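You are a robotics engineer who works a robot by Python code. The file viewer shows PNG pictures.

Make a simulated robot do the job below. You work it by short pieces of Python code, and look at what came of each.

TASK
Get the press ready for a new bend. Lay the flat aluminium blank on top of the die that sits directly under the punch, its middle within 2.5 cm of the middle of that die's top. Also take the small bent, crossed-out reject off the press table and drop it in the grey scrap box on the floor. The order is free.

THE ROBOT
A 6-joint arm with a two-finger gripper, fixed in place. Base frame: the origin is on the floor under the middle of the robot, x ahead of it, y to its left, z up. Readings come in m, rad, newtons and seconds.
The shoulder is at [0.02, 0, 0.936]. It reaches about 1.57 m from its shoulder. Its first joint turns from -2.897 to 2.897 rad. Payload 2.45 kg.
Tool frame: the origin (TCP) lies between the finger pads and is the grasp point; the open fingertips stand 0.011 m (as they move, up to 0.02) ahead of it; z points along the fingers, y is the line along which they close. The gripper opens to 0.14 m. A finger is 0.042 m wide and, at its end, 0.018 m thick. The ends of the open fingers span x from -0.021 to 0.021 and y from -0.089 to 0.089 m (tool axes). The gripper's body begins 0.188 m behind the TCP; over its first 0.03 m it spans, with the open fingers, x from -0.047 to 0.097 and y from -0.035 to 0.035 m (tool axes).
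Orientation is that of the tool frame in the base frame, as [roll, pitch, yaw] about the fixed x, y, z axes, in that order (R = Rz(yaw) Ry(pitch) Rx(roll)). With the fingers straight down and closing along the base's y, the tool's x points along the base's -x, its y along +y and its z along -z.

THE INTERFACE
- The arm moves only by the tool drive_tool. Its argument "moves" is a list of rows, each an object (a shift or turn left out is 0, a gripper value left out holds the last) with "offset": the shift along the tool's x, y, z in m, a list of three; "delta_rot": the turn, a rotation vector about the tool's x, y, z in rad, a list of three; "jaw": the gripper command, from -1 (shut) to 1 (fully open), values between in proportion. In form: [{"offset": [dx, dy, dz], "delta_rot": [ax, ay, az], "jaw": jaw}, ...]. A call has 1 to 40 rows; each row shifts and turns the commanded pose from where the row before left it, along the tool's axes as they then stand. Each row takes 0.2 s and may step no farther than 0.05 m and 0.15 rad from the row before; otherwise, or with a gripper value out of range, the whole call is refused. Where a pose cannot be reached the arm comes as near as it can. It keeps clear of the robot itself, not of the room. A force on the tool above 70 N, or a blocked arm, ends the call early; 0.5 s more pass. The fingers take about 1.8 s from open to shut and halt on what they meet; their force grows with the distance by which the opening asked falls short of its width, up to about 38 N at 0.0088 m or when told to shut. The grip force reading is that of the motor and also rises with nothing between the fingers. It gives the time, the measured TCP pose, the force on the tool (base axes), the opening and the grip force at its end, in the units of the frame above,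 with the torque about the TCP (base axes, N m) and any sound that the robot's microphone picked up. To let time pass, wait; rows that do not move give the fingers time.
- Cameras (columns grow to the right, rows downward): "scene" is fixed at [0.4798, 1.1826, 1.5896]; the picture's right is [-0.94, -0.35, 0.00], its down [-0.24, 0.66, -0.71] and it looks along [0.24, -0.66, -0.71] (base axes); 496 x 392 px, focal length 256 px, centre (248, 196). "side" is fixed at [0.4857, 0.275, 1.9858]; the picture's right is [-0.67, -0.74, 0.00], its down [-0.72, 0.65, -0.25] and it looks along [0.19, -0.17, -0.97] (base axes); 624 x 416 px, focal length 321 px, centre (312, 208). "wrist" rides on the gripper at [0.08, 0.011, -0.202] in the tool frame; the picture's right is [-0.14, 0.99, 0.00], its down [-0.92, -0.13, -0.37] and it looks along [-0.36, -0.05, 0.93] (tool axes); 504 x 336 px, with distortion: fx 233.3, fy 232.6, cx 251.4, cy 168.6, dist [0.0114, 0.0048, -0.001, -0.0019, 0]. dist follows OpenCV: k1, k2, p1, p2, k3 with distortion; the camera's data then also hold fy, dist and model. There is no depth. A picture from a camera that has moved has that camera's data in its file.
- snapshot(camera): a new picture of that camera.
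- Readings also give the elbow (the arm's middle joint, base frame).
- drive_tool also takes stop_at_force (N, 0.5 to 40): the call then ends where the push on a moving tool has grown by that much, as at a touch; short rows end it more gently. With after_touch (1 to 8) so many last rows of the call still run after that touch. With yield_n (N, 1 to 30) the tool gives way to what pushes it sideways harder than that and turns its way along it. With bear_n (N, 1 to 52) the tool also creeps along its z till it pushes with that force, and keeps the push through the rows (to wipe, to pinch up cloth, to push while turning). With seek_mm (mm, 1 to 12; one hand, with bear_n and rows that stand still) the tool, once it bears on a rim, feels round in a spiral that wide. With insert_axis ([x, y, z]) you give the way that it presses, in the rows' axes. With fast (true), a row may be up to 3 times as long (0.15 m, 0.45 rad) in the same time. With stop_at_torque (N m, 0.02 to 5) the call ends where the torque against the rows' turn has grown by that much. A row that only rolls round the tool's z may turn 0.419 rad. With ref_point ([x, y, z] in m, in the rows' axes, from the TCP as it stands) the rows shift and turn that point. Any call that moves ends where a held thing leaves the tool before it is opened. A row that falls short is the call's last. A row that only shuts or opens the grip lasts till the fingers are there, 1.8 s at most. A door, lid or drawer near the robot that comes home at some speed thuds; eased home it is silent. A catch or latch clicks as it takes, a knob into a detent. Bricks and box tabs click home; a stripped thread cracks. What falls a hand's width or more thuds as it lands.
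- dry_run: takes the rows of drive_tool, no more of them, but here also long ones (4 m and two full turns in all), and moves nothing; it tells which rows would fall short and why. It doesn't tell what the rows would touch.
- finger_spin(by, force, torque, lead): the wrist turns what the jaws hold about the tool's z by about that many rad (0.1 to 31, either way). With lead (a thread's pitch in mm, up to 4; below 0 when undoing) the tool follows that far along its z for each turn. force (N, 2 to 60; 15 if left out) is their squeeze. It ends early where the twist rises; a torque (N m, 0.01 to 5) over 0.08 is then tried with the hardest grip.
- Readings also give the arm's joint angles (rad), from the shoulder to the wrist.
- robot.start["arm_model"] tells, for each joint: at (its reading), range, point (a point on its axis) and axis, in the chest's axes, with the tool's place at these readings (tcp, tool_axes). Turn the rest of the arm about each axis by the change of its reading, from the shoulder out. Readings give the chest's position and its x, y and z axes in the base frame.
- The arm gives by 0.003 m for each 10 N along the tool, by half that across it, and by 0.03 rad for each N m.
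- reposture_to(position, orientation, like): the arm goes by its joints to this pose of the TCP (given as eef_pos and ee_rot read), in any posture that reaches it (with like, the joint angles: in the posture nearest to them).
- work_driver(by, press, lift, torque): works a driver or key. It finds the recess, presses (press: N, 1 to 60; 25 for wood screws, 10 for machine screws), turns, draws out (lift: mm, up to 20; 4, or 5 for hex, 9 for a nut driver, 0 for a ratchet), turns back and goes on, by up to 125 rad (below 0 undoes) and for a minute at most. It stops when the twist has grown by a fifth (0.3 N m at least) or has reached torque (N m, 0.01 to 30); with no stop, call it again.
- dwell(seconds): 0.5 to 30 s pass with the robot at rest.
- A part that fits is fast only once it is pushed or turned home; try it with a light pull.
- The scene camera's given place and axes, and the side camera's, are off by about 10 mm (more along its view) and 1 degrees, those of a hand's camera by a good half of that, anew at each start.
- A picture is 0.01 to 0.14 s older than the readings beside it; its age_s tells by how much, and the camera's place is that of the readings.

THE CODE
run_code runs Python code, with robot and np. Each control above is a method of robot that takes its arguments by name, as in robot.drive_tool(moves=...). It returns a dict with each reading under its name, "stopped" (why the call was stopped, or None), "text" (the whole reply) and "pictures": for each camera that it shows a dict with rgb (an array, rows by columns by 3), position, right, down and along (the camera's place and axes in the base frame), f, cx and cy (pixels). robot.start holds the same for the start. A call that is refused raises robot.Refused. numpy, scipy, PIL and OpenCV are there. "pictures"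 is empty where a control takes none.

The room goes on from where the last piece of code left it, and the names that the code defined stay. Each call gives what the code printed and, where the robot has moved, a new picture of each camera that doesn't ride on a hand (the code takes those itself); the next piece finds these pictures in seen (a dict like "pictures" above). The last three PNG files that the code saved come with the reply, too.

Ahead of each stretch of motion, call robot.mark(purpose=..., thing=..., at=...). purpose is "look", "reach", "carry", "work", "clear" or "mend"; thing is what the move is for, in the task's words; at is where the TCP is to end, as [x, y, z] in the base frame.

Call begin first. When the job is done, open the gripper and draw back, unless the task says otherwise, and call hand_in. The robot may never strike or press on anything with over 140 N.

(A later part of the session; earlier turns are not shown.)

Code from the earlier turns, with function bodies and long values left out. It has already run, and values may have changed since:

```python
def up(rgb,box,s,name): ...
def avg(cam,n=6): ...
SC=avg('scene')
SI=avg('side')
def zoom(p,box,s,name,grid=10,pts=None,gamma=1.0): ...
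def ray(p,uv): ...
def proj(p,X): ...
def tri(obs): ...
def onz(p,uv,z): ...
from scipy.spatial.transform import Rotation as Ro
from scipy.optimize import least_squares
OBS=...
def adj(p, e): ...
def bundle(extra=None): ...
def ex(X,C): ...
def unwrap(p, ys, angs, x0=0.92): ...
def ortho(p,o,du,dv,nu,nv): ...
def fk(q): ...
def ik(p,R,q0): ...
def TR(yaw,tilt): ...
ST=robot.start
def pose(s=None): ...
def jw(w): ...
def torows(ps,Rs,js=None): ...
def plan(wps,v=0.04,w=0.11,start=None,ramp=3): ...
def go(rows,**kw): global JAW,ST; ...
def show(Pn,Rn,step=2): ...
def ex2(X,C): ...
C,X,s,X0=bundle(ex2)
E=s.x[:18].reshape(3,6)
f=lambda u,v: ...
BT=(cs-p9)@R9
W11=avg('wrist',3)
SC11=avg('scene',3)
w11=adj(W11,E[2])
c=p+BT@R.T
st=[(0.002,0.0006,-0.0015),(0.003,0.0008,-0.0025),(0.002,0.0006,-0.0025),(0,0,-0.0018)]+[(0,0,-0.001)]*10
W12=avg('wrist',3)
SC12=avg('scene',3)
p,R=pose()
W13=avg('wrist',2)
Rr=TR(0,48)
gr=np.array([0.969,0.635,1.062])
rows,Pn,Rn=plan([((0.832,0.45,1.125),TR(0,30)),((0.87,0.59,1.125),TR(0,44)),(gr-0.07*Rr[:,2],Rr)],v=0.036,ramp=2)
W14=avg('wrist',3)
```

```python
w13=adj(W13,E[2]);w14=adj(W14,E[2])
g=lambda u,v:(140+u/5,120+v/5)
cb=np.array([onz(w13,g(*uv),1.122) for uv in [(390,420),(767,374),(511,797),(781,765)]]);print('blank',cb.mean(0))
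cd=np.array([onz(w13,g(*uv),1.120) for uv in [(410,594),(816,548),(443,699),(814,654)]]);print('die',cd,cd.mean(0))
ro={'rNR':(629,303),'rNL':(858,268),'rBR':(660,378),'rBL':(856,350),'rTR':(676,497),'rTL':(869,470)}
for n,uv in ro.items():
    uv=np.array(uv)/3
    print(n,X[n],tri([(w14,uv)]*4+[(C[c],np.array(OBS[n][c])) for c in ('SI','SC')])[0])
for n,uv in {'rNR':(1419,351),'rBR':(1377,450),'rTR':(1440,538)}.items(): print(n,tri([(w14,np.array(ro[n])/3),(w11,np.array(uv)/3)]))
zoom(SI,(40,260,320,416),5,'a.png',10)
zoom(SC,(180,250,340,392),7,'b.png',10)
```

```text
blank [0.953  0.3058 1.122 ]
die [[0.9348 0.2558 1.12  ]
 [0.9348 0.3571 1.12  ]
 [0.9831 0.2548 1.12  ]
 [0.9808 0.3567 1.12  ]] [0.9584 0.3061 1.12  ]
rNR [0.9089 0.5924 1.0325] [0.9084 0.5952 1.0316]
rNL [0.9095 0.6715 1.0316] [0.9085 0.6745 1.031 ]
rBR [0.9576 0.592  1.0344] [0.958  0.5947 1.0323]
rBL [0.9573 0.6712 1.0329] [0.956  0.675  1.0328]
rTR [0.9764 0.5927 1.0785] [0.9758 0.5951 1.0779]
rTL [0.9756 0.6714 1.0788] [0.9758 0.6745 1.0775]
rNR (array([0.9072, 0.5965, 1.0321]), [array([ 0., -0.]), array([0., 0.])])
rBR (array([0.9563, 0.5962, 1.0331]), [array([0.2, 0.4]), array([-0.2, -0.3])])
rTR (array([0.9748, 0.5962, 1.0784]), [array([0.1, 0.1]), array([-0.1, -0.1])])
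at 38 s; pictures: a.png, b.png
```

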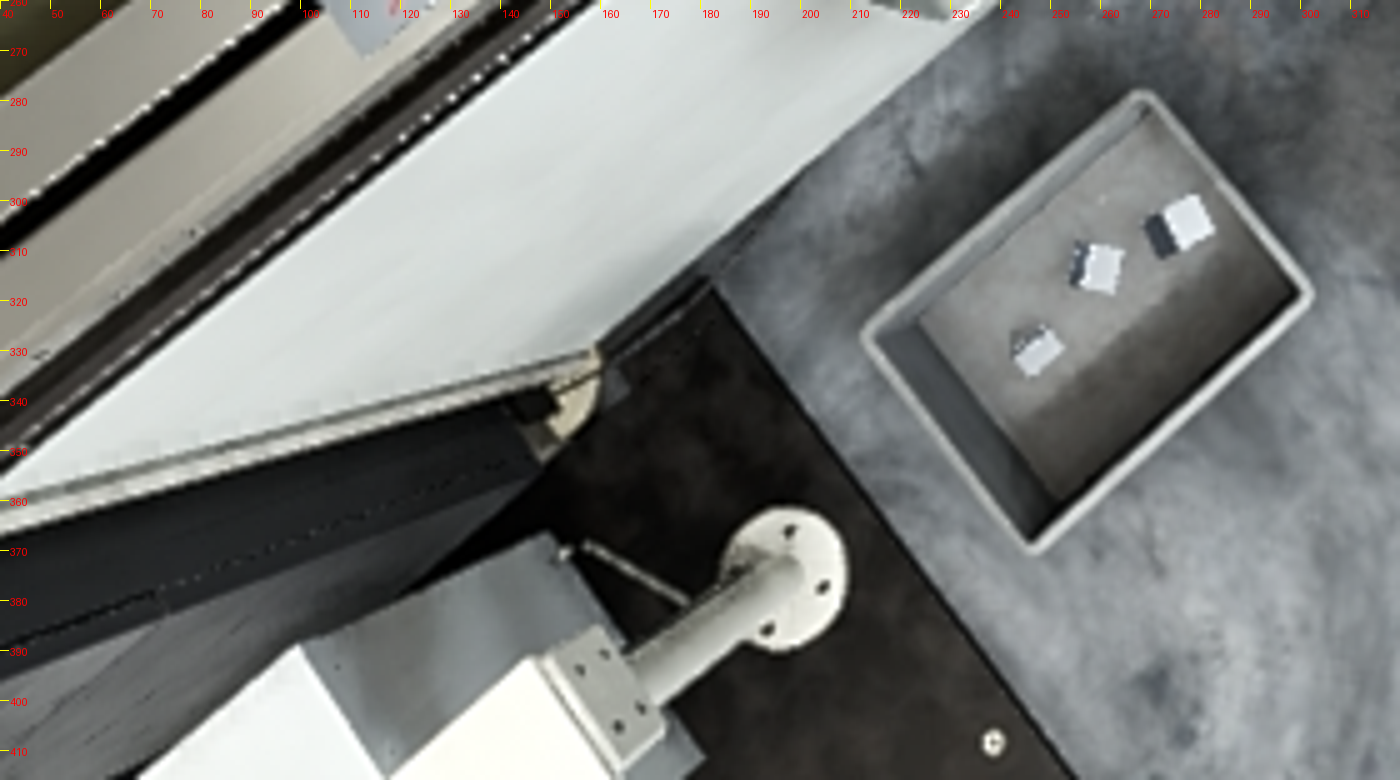

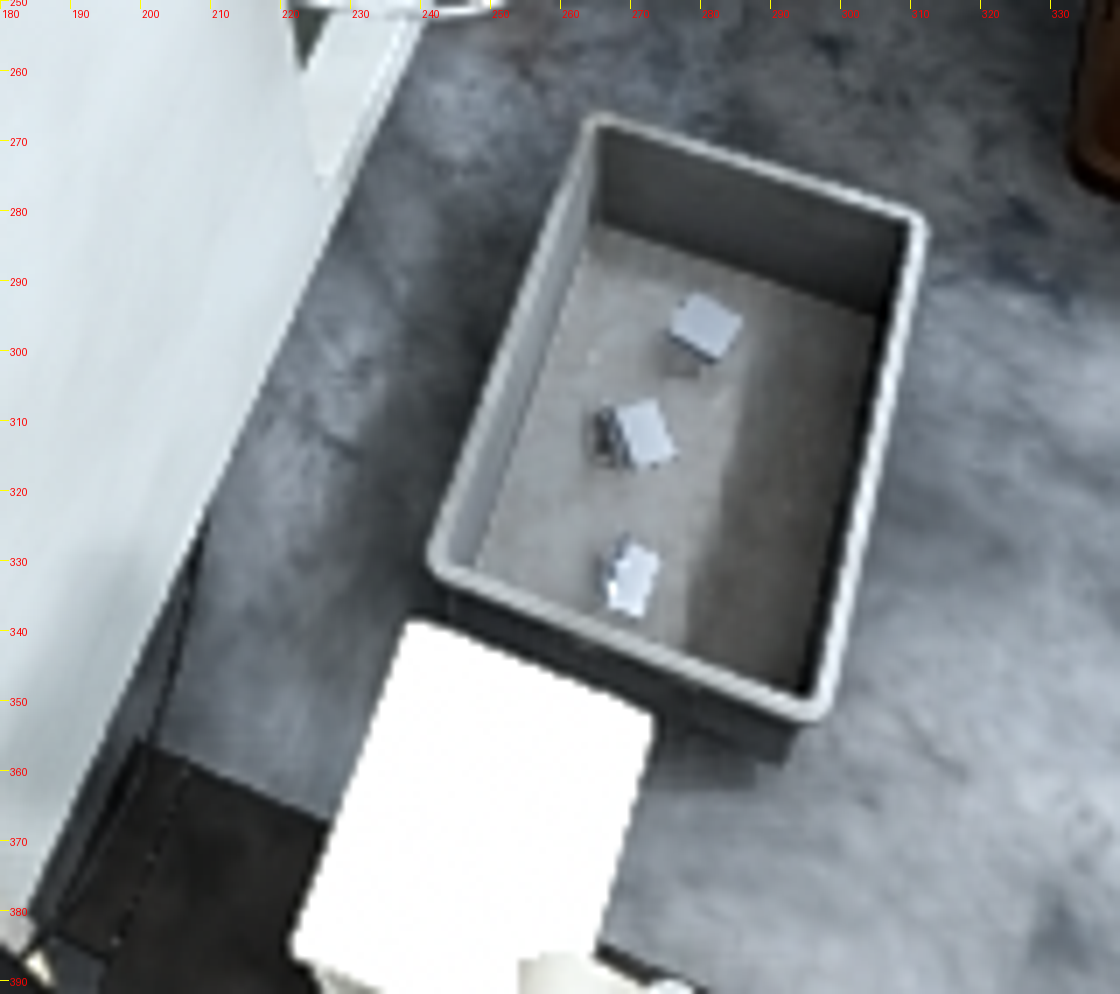

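```python
print('white box corner',tri([(C['SI'],np.array((146,391.))),(C['SC'],np.array((238.3,338.5)))]))
gr=np.array([0.969,0.6355,1.0625])
robot.mark(purpose='reach',thing='bent crossed-out reject',at=gr.tolist())
p,R=pose()
rows,Pn,Rn=plan([(gr,R,jw(0.098))],v=0.016,ramp=2)
go(rows)
assert not ST['stopped'] and np.linalg.norm(ST['ft_force'])<5
go([dict(jaw=-1)]*3)
W15=avg('wrist',2);ST15=ST
zoom(W15,(120,60,400,260),5,'a.png',20)
```

```text
white box corner (array([0.619 , 0.9513, 0.6929]), [array([-0.2, -0.2]), array([0.3, 0.1])])
time_s: 40.2
eef_pos: [0.9718, 0.6356, 1.0629]
ee_rot: [-3.133, 0.834, 3.141]
ft_force: [0.1, 0.7, 0.7]
ft_torque: [0.02, 0.01, 0.01]
grip_width: 0.0975
gripper_force: 0.0
joint angles: [-0.73, 0.614, 0.0, 1.417, -0.946, 0.661, 1.372]
elbow: [0.3507, 0.2977, 1.4813]
joints allow a turn about the tool's z of: [1.571, -4.363]
chest position: [-0.0002, -0.0001, 0.9365]
chest axes: [[1.0, -0.0002, -0.0001], [0.0002, 1.0, -0.0001], [0.0001, 0.0001, 1.0]]
time_s: 41.6
eef_pos: [0.9713, 0.6353, 1.0626]
ee_rot: [-3.134, 0.834, 3.141]
ft_force: [0.1, -0.8, 0.0]
mean force: [-0.05, -0.03, 0.08]
ft_torque: [0.0, 0.0, 0.0]
grip_width: 0.0807
gripper_force: 35.8
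joint angles: [-0.73, 0.613, 0.0, 1.421, -0.946, 0.66, 1.375]
elbow: [0.3507, 0.2977, 1.4813]
joints allow a turn about the tool's z of: [1.571, -4.363]
chest position: [-0.0002, -0.0001, 0.9365]
chest axes: [[1.0, -0.0002, -0.0001], [0.0002, 1.0, -0.0001], [0.0001, 0.0001, 1.0]]
at 42 s; pictures: scene, side, a.png
```

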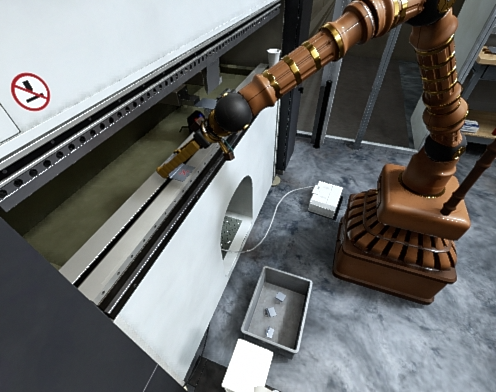

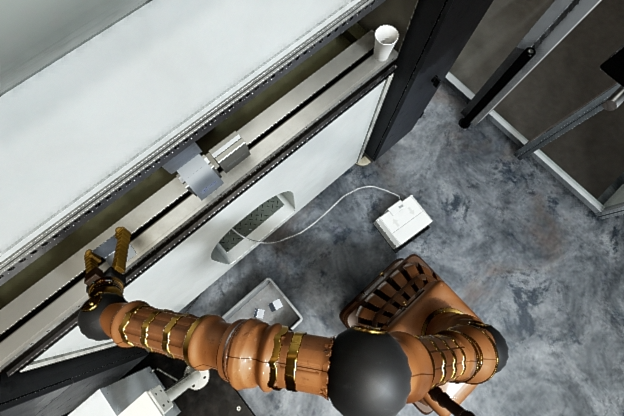

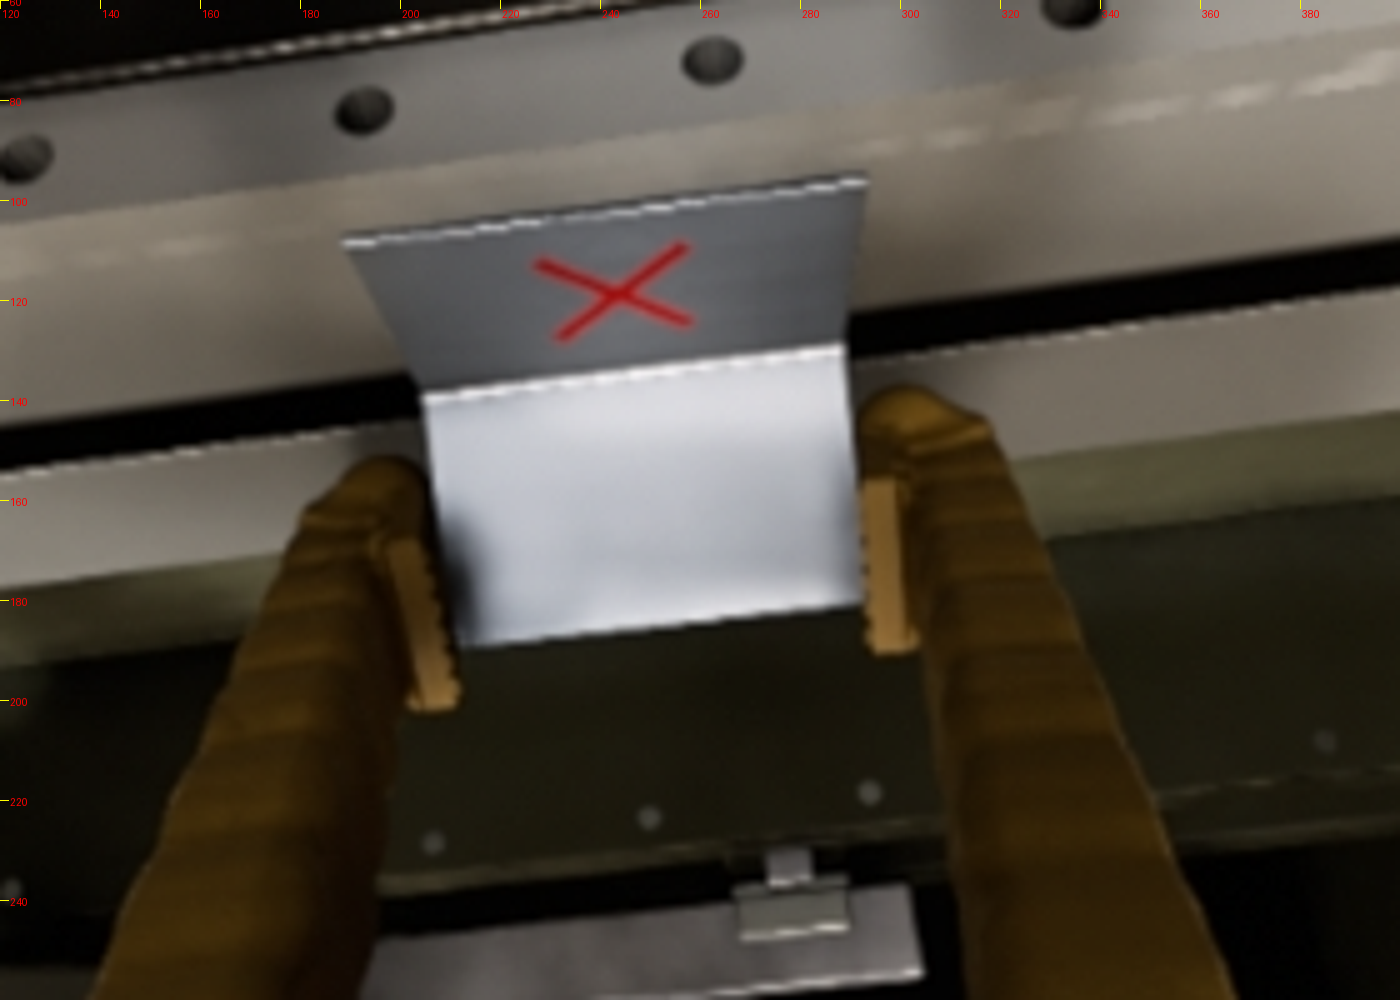

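```python
tgt=np.array([0.515,0.59,0.12])
def qq(a): return np.array([a[0],a[1],0,a[2],-0.6,0.35,1.35])
a=least_squares(lambda a:fk(qq(a))[0]-tgt,[-0.85,1.4,1.7]).x
Re=fk(qq(a))[1];print(qq(a),Re)
p,R=pose()
rej=(np.array([X[n]+[0,0.003,0] for n in ['rNR','rNL','rBR','rBL','rTR','rTL']])-p)@R
print(tgt+rej@Re.T)
def sl(a): return R@Ro.from_rotvec(a*Ro.from_matrix(R.T@Re).as_rotvec()).as_matrix()
wps=[(p+[-0.012,0,0.022],R),((0.87,0.63,1.10),sl(0.05)),((0.73,0.62,1.02),sl(0.28)),((0.59,0.60,0.70),sl(0.62)),((0.525,0.592,0.33),sl(0.92)),(tgt,Re)]
rows,Pn,Rn=plan(wps,v=0.044,ramp=3)
for r in rows: r['jaw']=-1
print(len(rows));show(Pn,Rn,2);print(robot.dry_run(moves=rows)['text'])
```

```text
[-0.9532  1.4562  0.      1.5566 -0.6     0.35    1.35  ] [[-0.9814 -0.1808  0.0652]
 [-0.1913  0.9511 -0.2426]
 [-0.0182 -0.2506 -0.9679]]
[[0.4576 0.5458 0.1538]
 [0.443  0.6208 0.1335]
 [0.4934 0.5438 0.1207]
 [0.4778 0.6188 0.1007]
 [0.5367 0.5568 0.1366]
 [0.5221 0.632  0.1182]]
31
0 [0.9713 0.6353 1.0626] q [-0.73  0.62  0.    1.42 -0.95  0.66  1.38] wrist [0.7343 0.6378 1.2776] elbow [0.351  0.2957 1.4799]
2 [0.9543 0.6352 1.0869] q [-0.74  0.59 -0.    1.43 -0.93  0.68  1.36] wrist [0.7174 0.6378 1.302 ] elbow [0.3351 0.2883 1.4932]
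4 [0.8772 0.6305 1.0999] q [-0.79  0.5   0.    1.53 -0.91  0.72  1.38] wrist [0.6479 0.6352 1.323 ] elbow [0.287  0.2703 1.5265]
6 [0.7944 0.6251 1.0735] q [-0.84  0.45  0.    1.64 -0.84  0.75  1.36] wrist [0.5849 0.6358 1.3152] elbow [0.2515 0.2608 1.5455]
8 [0.7276 0.6197 1.0173] q [-0.88  0.44  0.    1.72 -0.77  0.76  1.34] wrist [0.5439 0.6386 1.2787] elbow [0.2381 0.2661 1.5481]
10 [0.6822 0.6142 0.9521] q [-0.91  0.47  0.    1.8  -0.74  0.74  1.36] wrist [0.5185 0.6396 1.2259] elbow [0.2395 0.2818 1.5405]
12 [0.6445 0.6086 0.8717] q [-0.93  0.52 -0.    1.87 -0.73  0.68  1.4 ] wrist [0.4993 0.6403 1.1551] elbow [0.2518 0.3099 1.5218]
14 [0.6138 0.6036 0.7846] q [-0.94  0.59  0.    1.92 -0.75  0.62  1.45] wrist [0.4862 0.6414 1.0756] elbow [0.2725 0.3475 1.4913]
16 [0.5897 0.6    0.699 ] q [-0.95  0.68 -0.    1.94 -0.76  0.55  1.49] wrist [0.4795 0.6439 0.9962] elbow [0.2972 0.3887 1.4506]
18 [0.5696 0.5975 0.6157] q [-0.96  0.78 -0.    1.94 -0.75  0.5   1.5 ] wrist [0.4775 0.648  0.9179] elbow [0.3232 0.4297 1.401 ]
20 [0.5519 0.5954 0.5305] q [-0.96  0.89 -0.    1.92 -0.73  0.45  1.49] wrist [0.4779 0.6527 0.8365] elbow [0.3491 0.4693 1.3411]
22 [0.5375 0.5937 0.4443] q [-0.96  1.   -0.    1.88 -0.71  0.41  1.47] wrist [0.4802 0.6573 0.7526] elbow [0.3732 0.5046 1.2723]
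24 [0.5273 0.5924 0.3579] q [-0.96  1.12  0.    1.82 -0.68  0.38  1.45] wrist [0.4838 0.6612 0.6674] elbow [0.3939 0.5333 1.1969]
26 [0.521  0.5913 0.2717] q [-0.96  1.24  0.    1.74 -0.66  0.36  1.42] wrist [0.4877 0.6641 0.5816] elbow [0.4102 0.5542 1.1171]
28 [0.5164 0.5904 0.1852] q [-0.96  1.36 -0.    1.64 -0.63  0.35  1.38] wrist [0.4911 0.6663 0.495 ] elbow [0.4209 0.5672 1.0336]
30 [0.5151 0.5901 0.1309] q [-0.95  1.44 -0.    1.57 -0.6   0.35  1.36] wrist [0.4936 0.6674 0.4406] elbow [0.425  0.5709 0.9799]
31 [0.515 0.59  0.12 ] q [-0.95  1.46 -0.    1.56 -0.6   0.35  1.35] wrist [0.4941 0.6676 0.4297] elbow [0.4256 0.5712 0.969 ]
every row is in reach
at 42 s; pictures: scene, side
```

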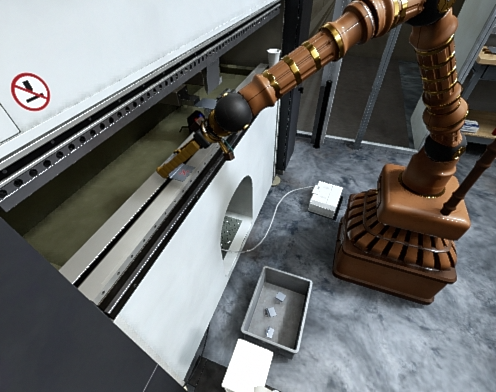

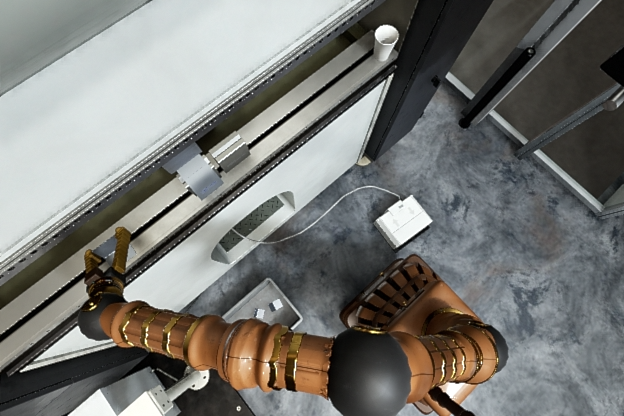

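```python
tgt=np.array([0.528,0.59,0.11])
robot.mark(purpose='carry',thing='bent crossed-out reject',at=tgt.tolist())
rows,Pn,Rn=plan([(p+[-0.012,0,0.022],R)],v=0.011,ramp=1)
for r in rows: r['jaw']=-1
go(rows)
assert not ST['stopped'] and ST['gripper_force']>25 and ST['grip_width']>0.075
rows,Pn,Rn=plan([((0.87,0.63,1.105),sl(0.05)),((0.73,0.62,1.02),sl(0.28)),((0.595,0.60,0.70),sl(0.62)),((0.533,0.592,0.25),sl(0.97))],v=0.044,ramp=3)
for r in rows: r['jaw']=-1
go(rows)
W16=avg('wrist',3);ST16=ST
zoom(W16,(0,0,504,336),3,'a.png',20)
```

```text
time_s: 42.7
eef_pos: [0.9564, 0.6363, 1.0851]
ee_rot: [-3.134, 0.834, 3.141]
ft_force: [-0.8, 0.0, 0.6]
ft_torque: [0.0, 0.01, 0.01]
grip_width: 0.0807
gripper_force: 35.6
joint angles: [-0.738, 0.588, 0.0, 1.421, -0.925, 0.679, 1.353]
elbow: [0.3353, 0.2887, 1.4946]
joints allow a turn about the tool's z of: [1.571, -4.363]
chest position: [-0.0002, -0.0001, 0.9365]
chest axes: [[1.0, -0.0002, -0.0001], [0.0002, 1.0, -0.0001], [0.0001, 0.0001, 1.0]]
time_s: 48.5
eef_pos: [0.5348, 0.59, 0.2502]
ee_rot: [-2.891, 0.045, -2.949]
ft_force: [0.5, 0.0, -0.3]
ft_torque: [0.0, -0.01, -0.02]
grip_width: 0.0807
gripper_force: 35.8
joint angles: [-0.941, 1.276, 0.0, 1.696, -0.618, 0.372, 1.353]
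elbow: [0.4236, 0.5486, 1.0937]
joints allow a turn about the tool's z of: [1.571, -4.363]
chest position: [-0.0002, -0.0, 0.9365]
chest axes: [[1.0, -0.0002, -0.0001], [0.0002, 1.0, -0.0002], [0.0001, 0.0002, 1.0]]
at 49 s; pictures: scene, side, a.png
```

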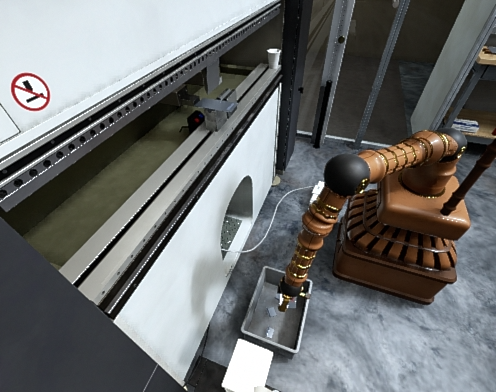

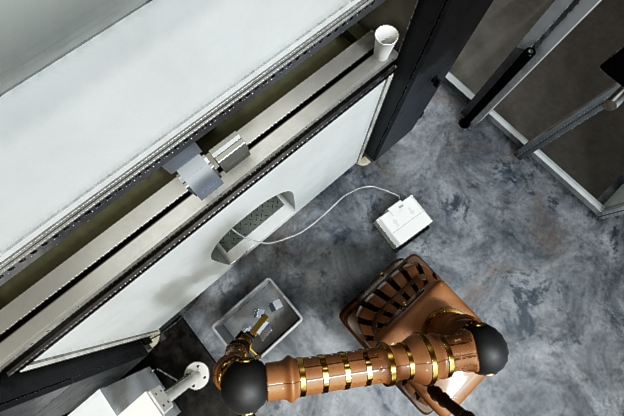

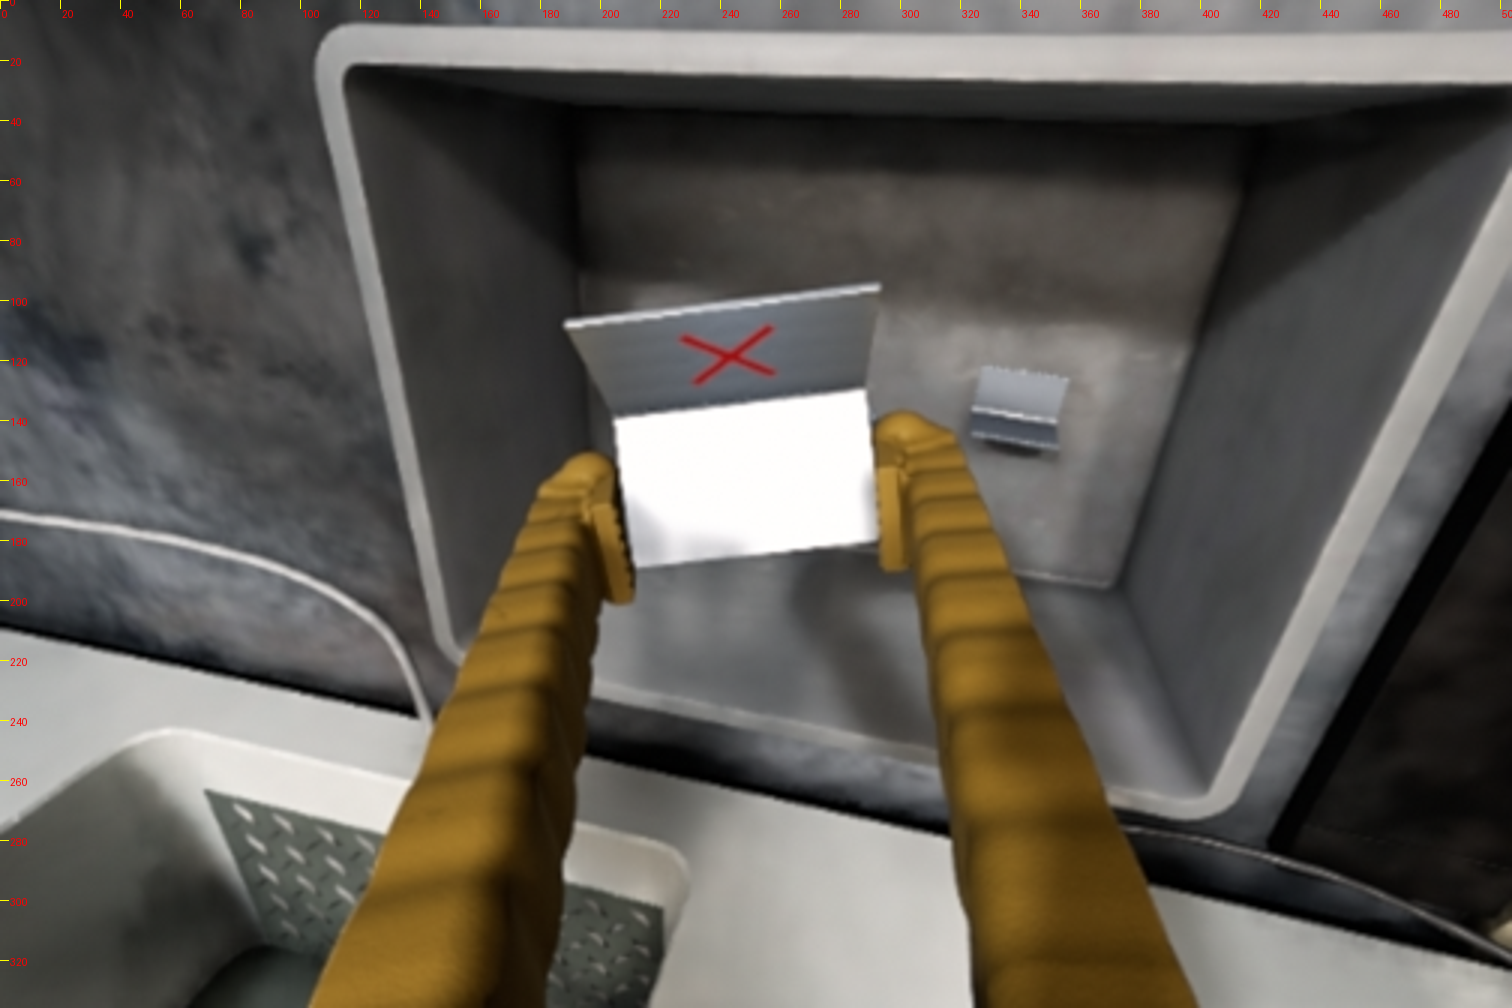

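```python
w16=adj(W16,E[2])
rim=[onz(w16,(u/3,v/3),0.18) for u,v in [(360,66),(900,78),(1500,85)]];flo=[onz(w16,(u/3,v/3),0.008) for u,v in [(577,105),(1255,127),(1115,590)]]
print(rim,flo)
tgt=np.array([0.526,0.59,0.095]);p,R=pose();c=tgt+rej@R.T;print(c.min(0),c.max(0))
assert c[:,0].min()>max(a[0] for a in rim+flo[:2])+0.015
robot.mark(purpose='carry',thing='bent crossed-out reject',at=tgt.tolist())
rows,Pn,Rn=plan([(tgt,R)],v=0.032,ramp=2)
for r in rows: r['jaw']=-1
go(rows)
assert not ST['stopped']
robot.mark(purpose='clear',thing='bent crossed-out reject',at=[0.53,0.59,0.42])
go([dict(jaw=jw(0.12))])
p,R=pose()
rows,Pn,Rn=plan([((0.53,0.59,0.42),R,1.0)],v=0.044,ramp=2)
go(rows)
W17=avg('wrist',3);SI17=avg('side',4);SC17=avg('scene',4)
zoom(W17,(0,0,504,336),3,'a.png',20)
zoom(SI17,(155,115,265,215),9,'b.png',10,pts=proj(C['SI'],np.vstack([cb]+[X[n] for n in ['d1NL','d1NR','d1FL','d1FR']])))
zoom(SC17,(150,40,300,200),6,'c.png',10)
```

```text
[array([0.4119, 0.4177, 0.18  ]), array([0.4104, 0.6162, 0.18  ]), array([0.4106, 0.7756, 0.18  ])] [array([0.4148, 0.4189, 0.008 ]), array([0.4148, 0.7772, 0.008 ]), array([0.6843, 0.7841, 0.008 ])]
[0.4537 0.5438 0.0749] [0.5472 0.632  0.1269]
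time_s: 50.3
eef_pos: [0.5258, 0.5918, 0.0941]
ee_rot: [-2.891, 0.045, -2.949]
ft_force: [0.2, -0.1, -0.4]
ft_torque: [-0.05, 0.01, 0.02]
grip_width: 0.0807
gripper_force: 35.7
joint angles: [-0.949, 1.492, 0.0, 1.522, -0.677, 0.34, 1.426]
elbow: [0.4276, 0.5727, 0.9442]
joints allow a turn about the tool's z of: [1.571, -4.363]
chest position: [-0.0002, -0.0, 0.9365]
chest axes: [[1.0, -0.0002, -0.0001], [0.0002, 1.0, -0.0002], [0.0001, 0.0002, 1.0]]
time_s: 51.5
eef_pos: [0.5261, 0.5905, 0.0944]
ee_rot: [-2.891, 0.045, -2.947]
ft_force: [0.3, 0.9, -0.2]
mean force: [0.08, -0.08, -0.41]
ft_torque: [0.0, 0.04, 0.02]
grip_width: 0.1202
gripper_force: 0.1
joint angles: [-0.949, 1.491, 0.0, 1.524, -0.684, 0.337, 1.433]
elbow: [0.4301, 0.569, 0.9438]
joints allow a turn about the tool's z of: [1.571, -4.363]
chest position: [-0.0002, -0.0, 0.9365]
chest axes: [[1.0, -0.0002, -0.0001], [0.0002, 1.0, -0.0002], [0.0001, 0.0002, 1.0]]
time_s: 53.9
eef_pos: [0.5303, 0.5893, 0.4201]
ee_rot: [-2.9, 0.045, -2.948]
ft_force: [-0.5, -0.5, 0.0]
ft_torque: [-0.02, 0.02, 0.01]
grip_width: 0.1391
gripper_force: 0.0
joint angles: [-0.944, 1.04, 0.0, 1.838, -0.497, 0.447, 1.225]
elbow: [0.39, 0.5066, 1.2513]
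joints allow a turn about the tool's z of: [1.745, -4.189]
chest position: [-0.0002, -0.0001, 0.9365]
chest axes: [[1.0, -0.0002, -0.0001], [0.0002, 1.0, -0.0002], [0.0001, 0.0002, 1.0]]
at 54 s; pictures: scene, side, a.png, b.png, c.png
```

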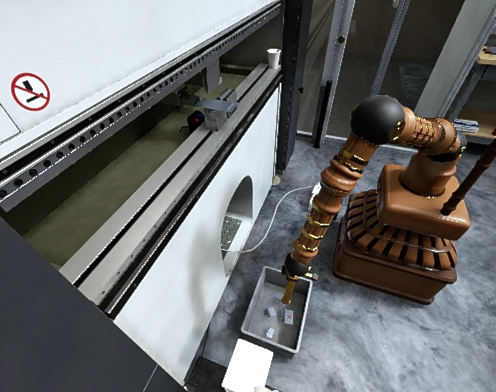

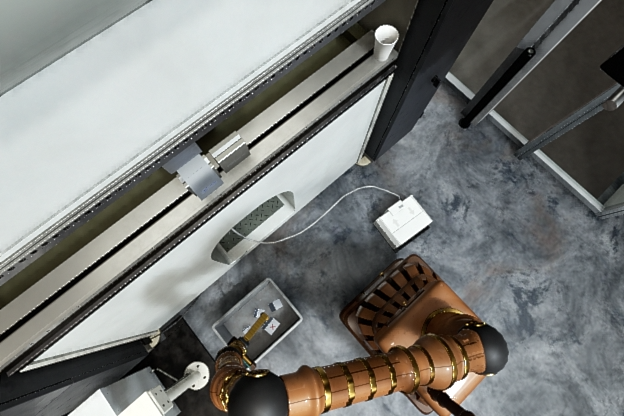

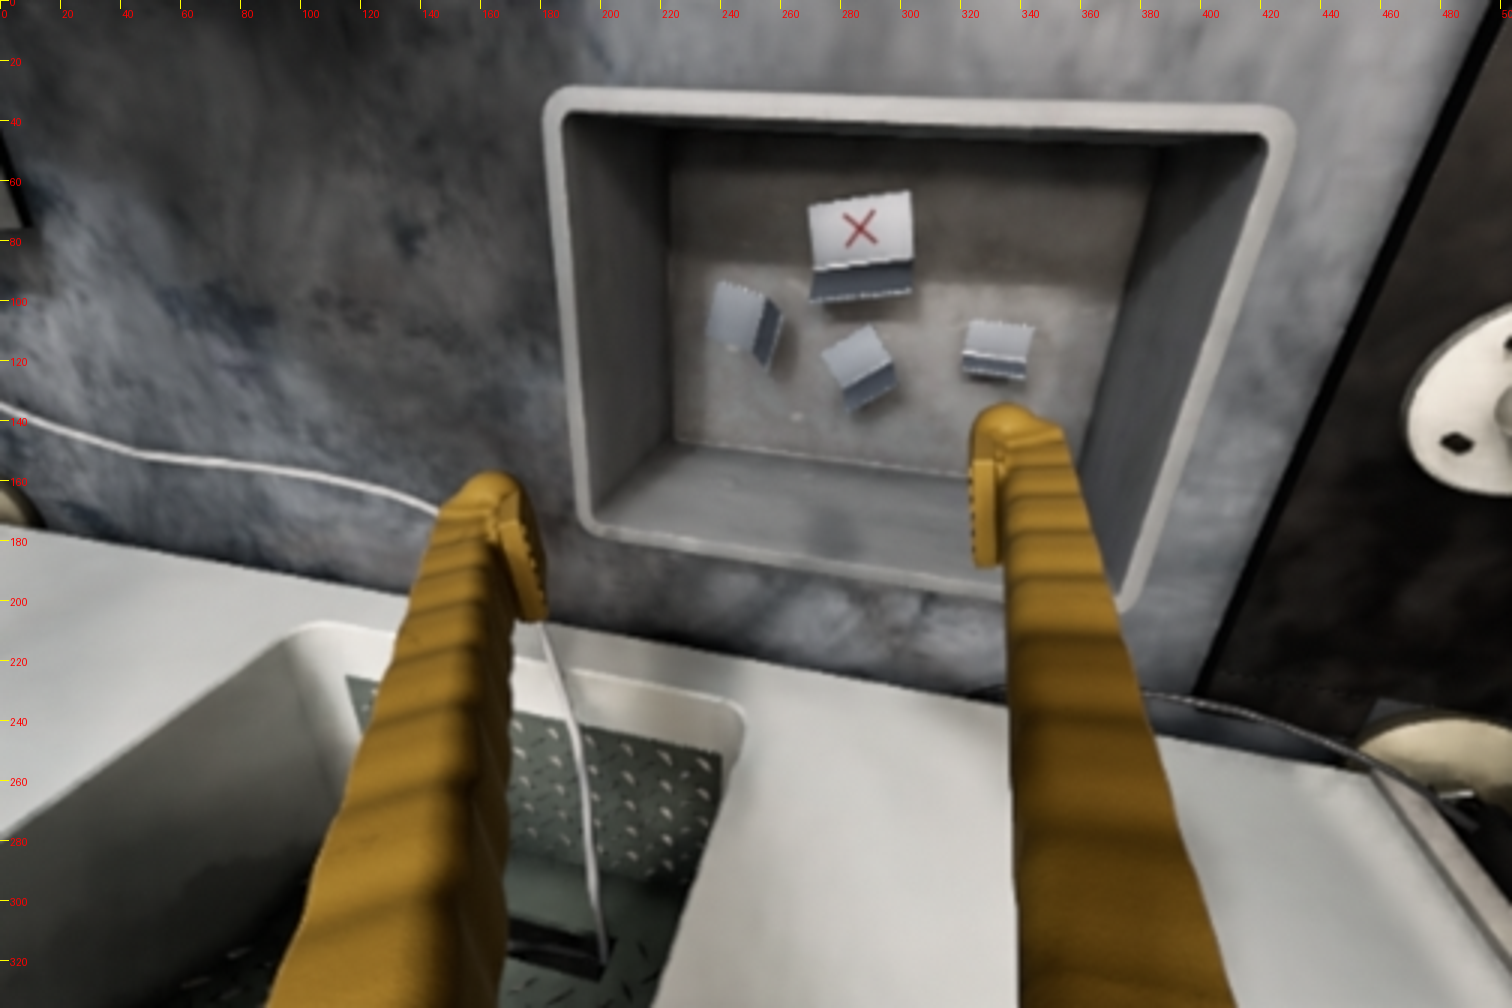

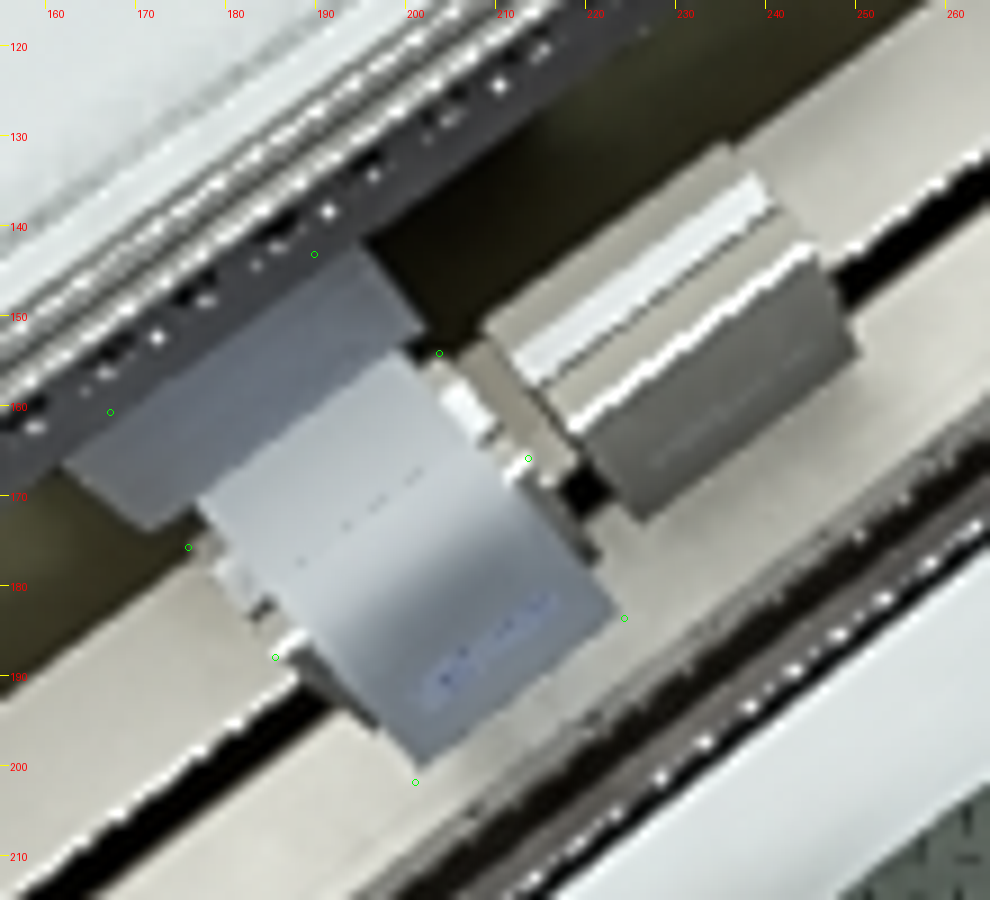

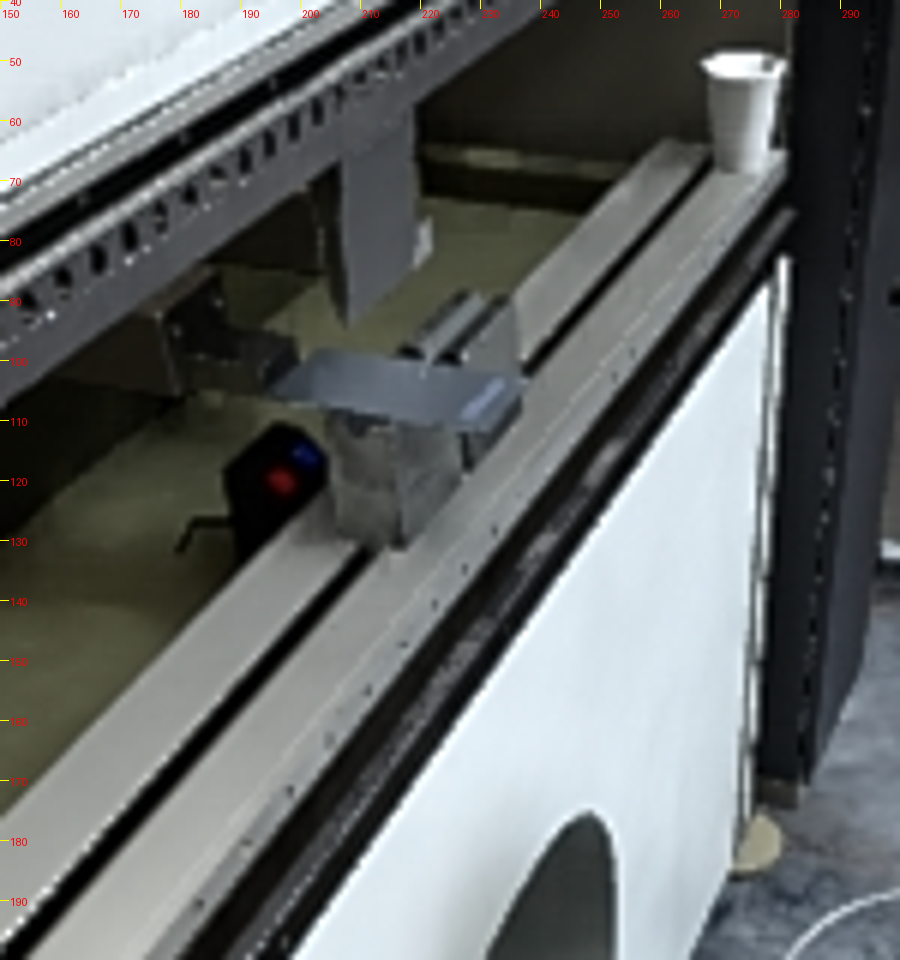

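Request:
hand_in()

```text
Handed in.
```

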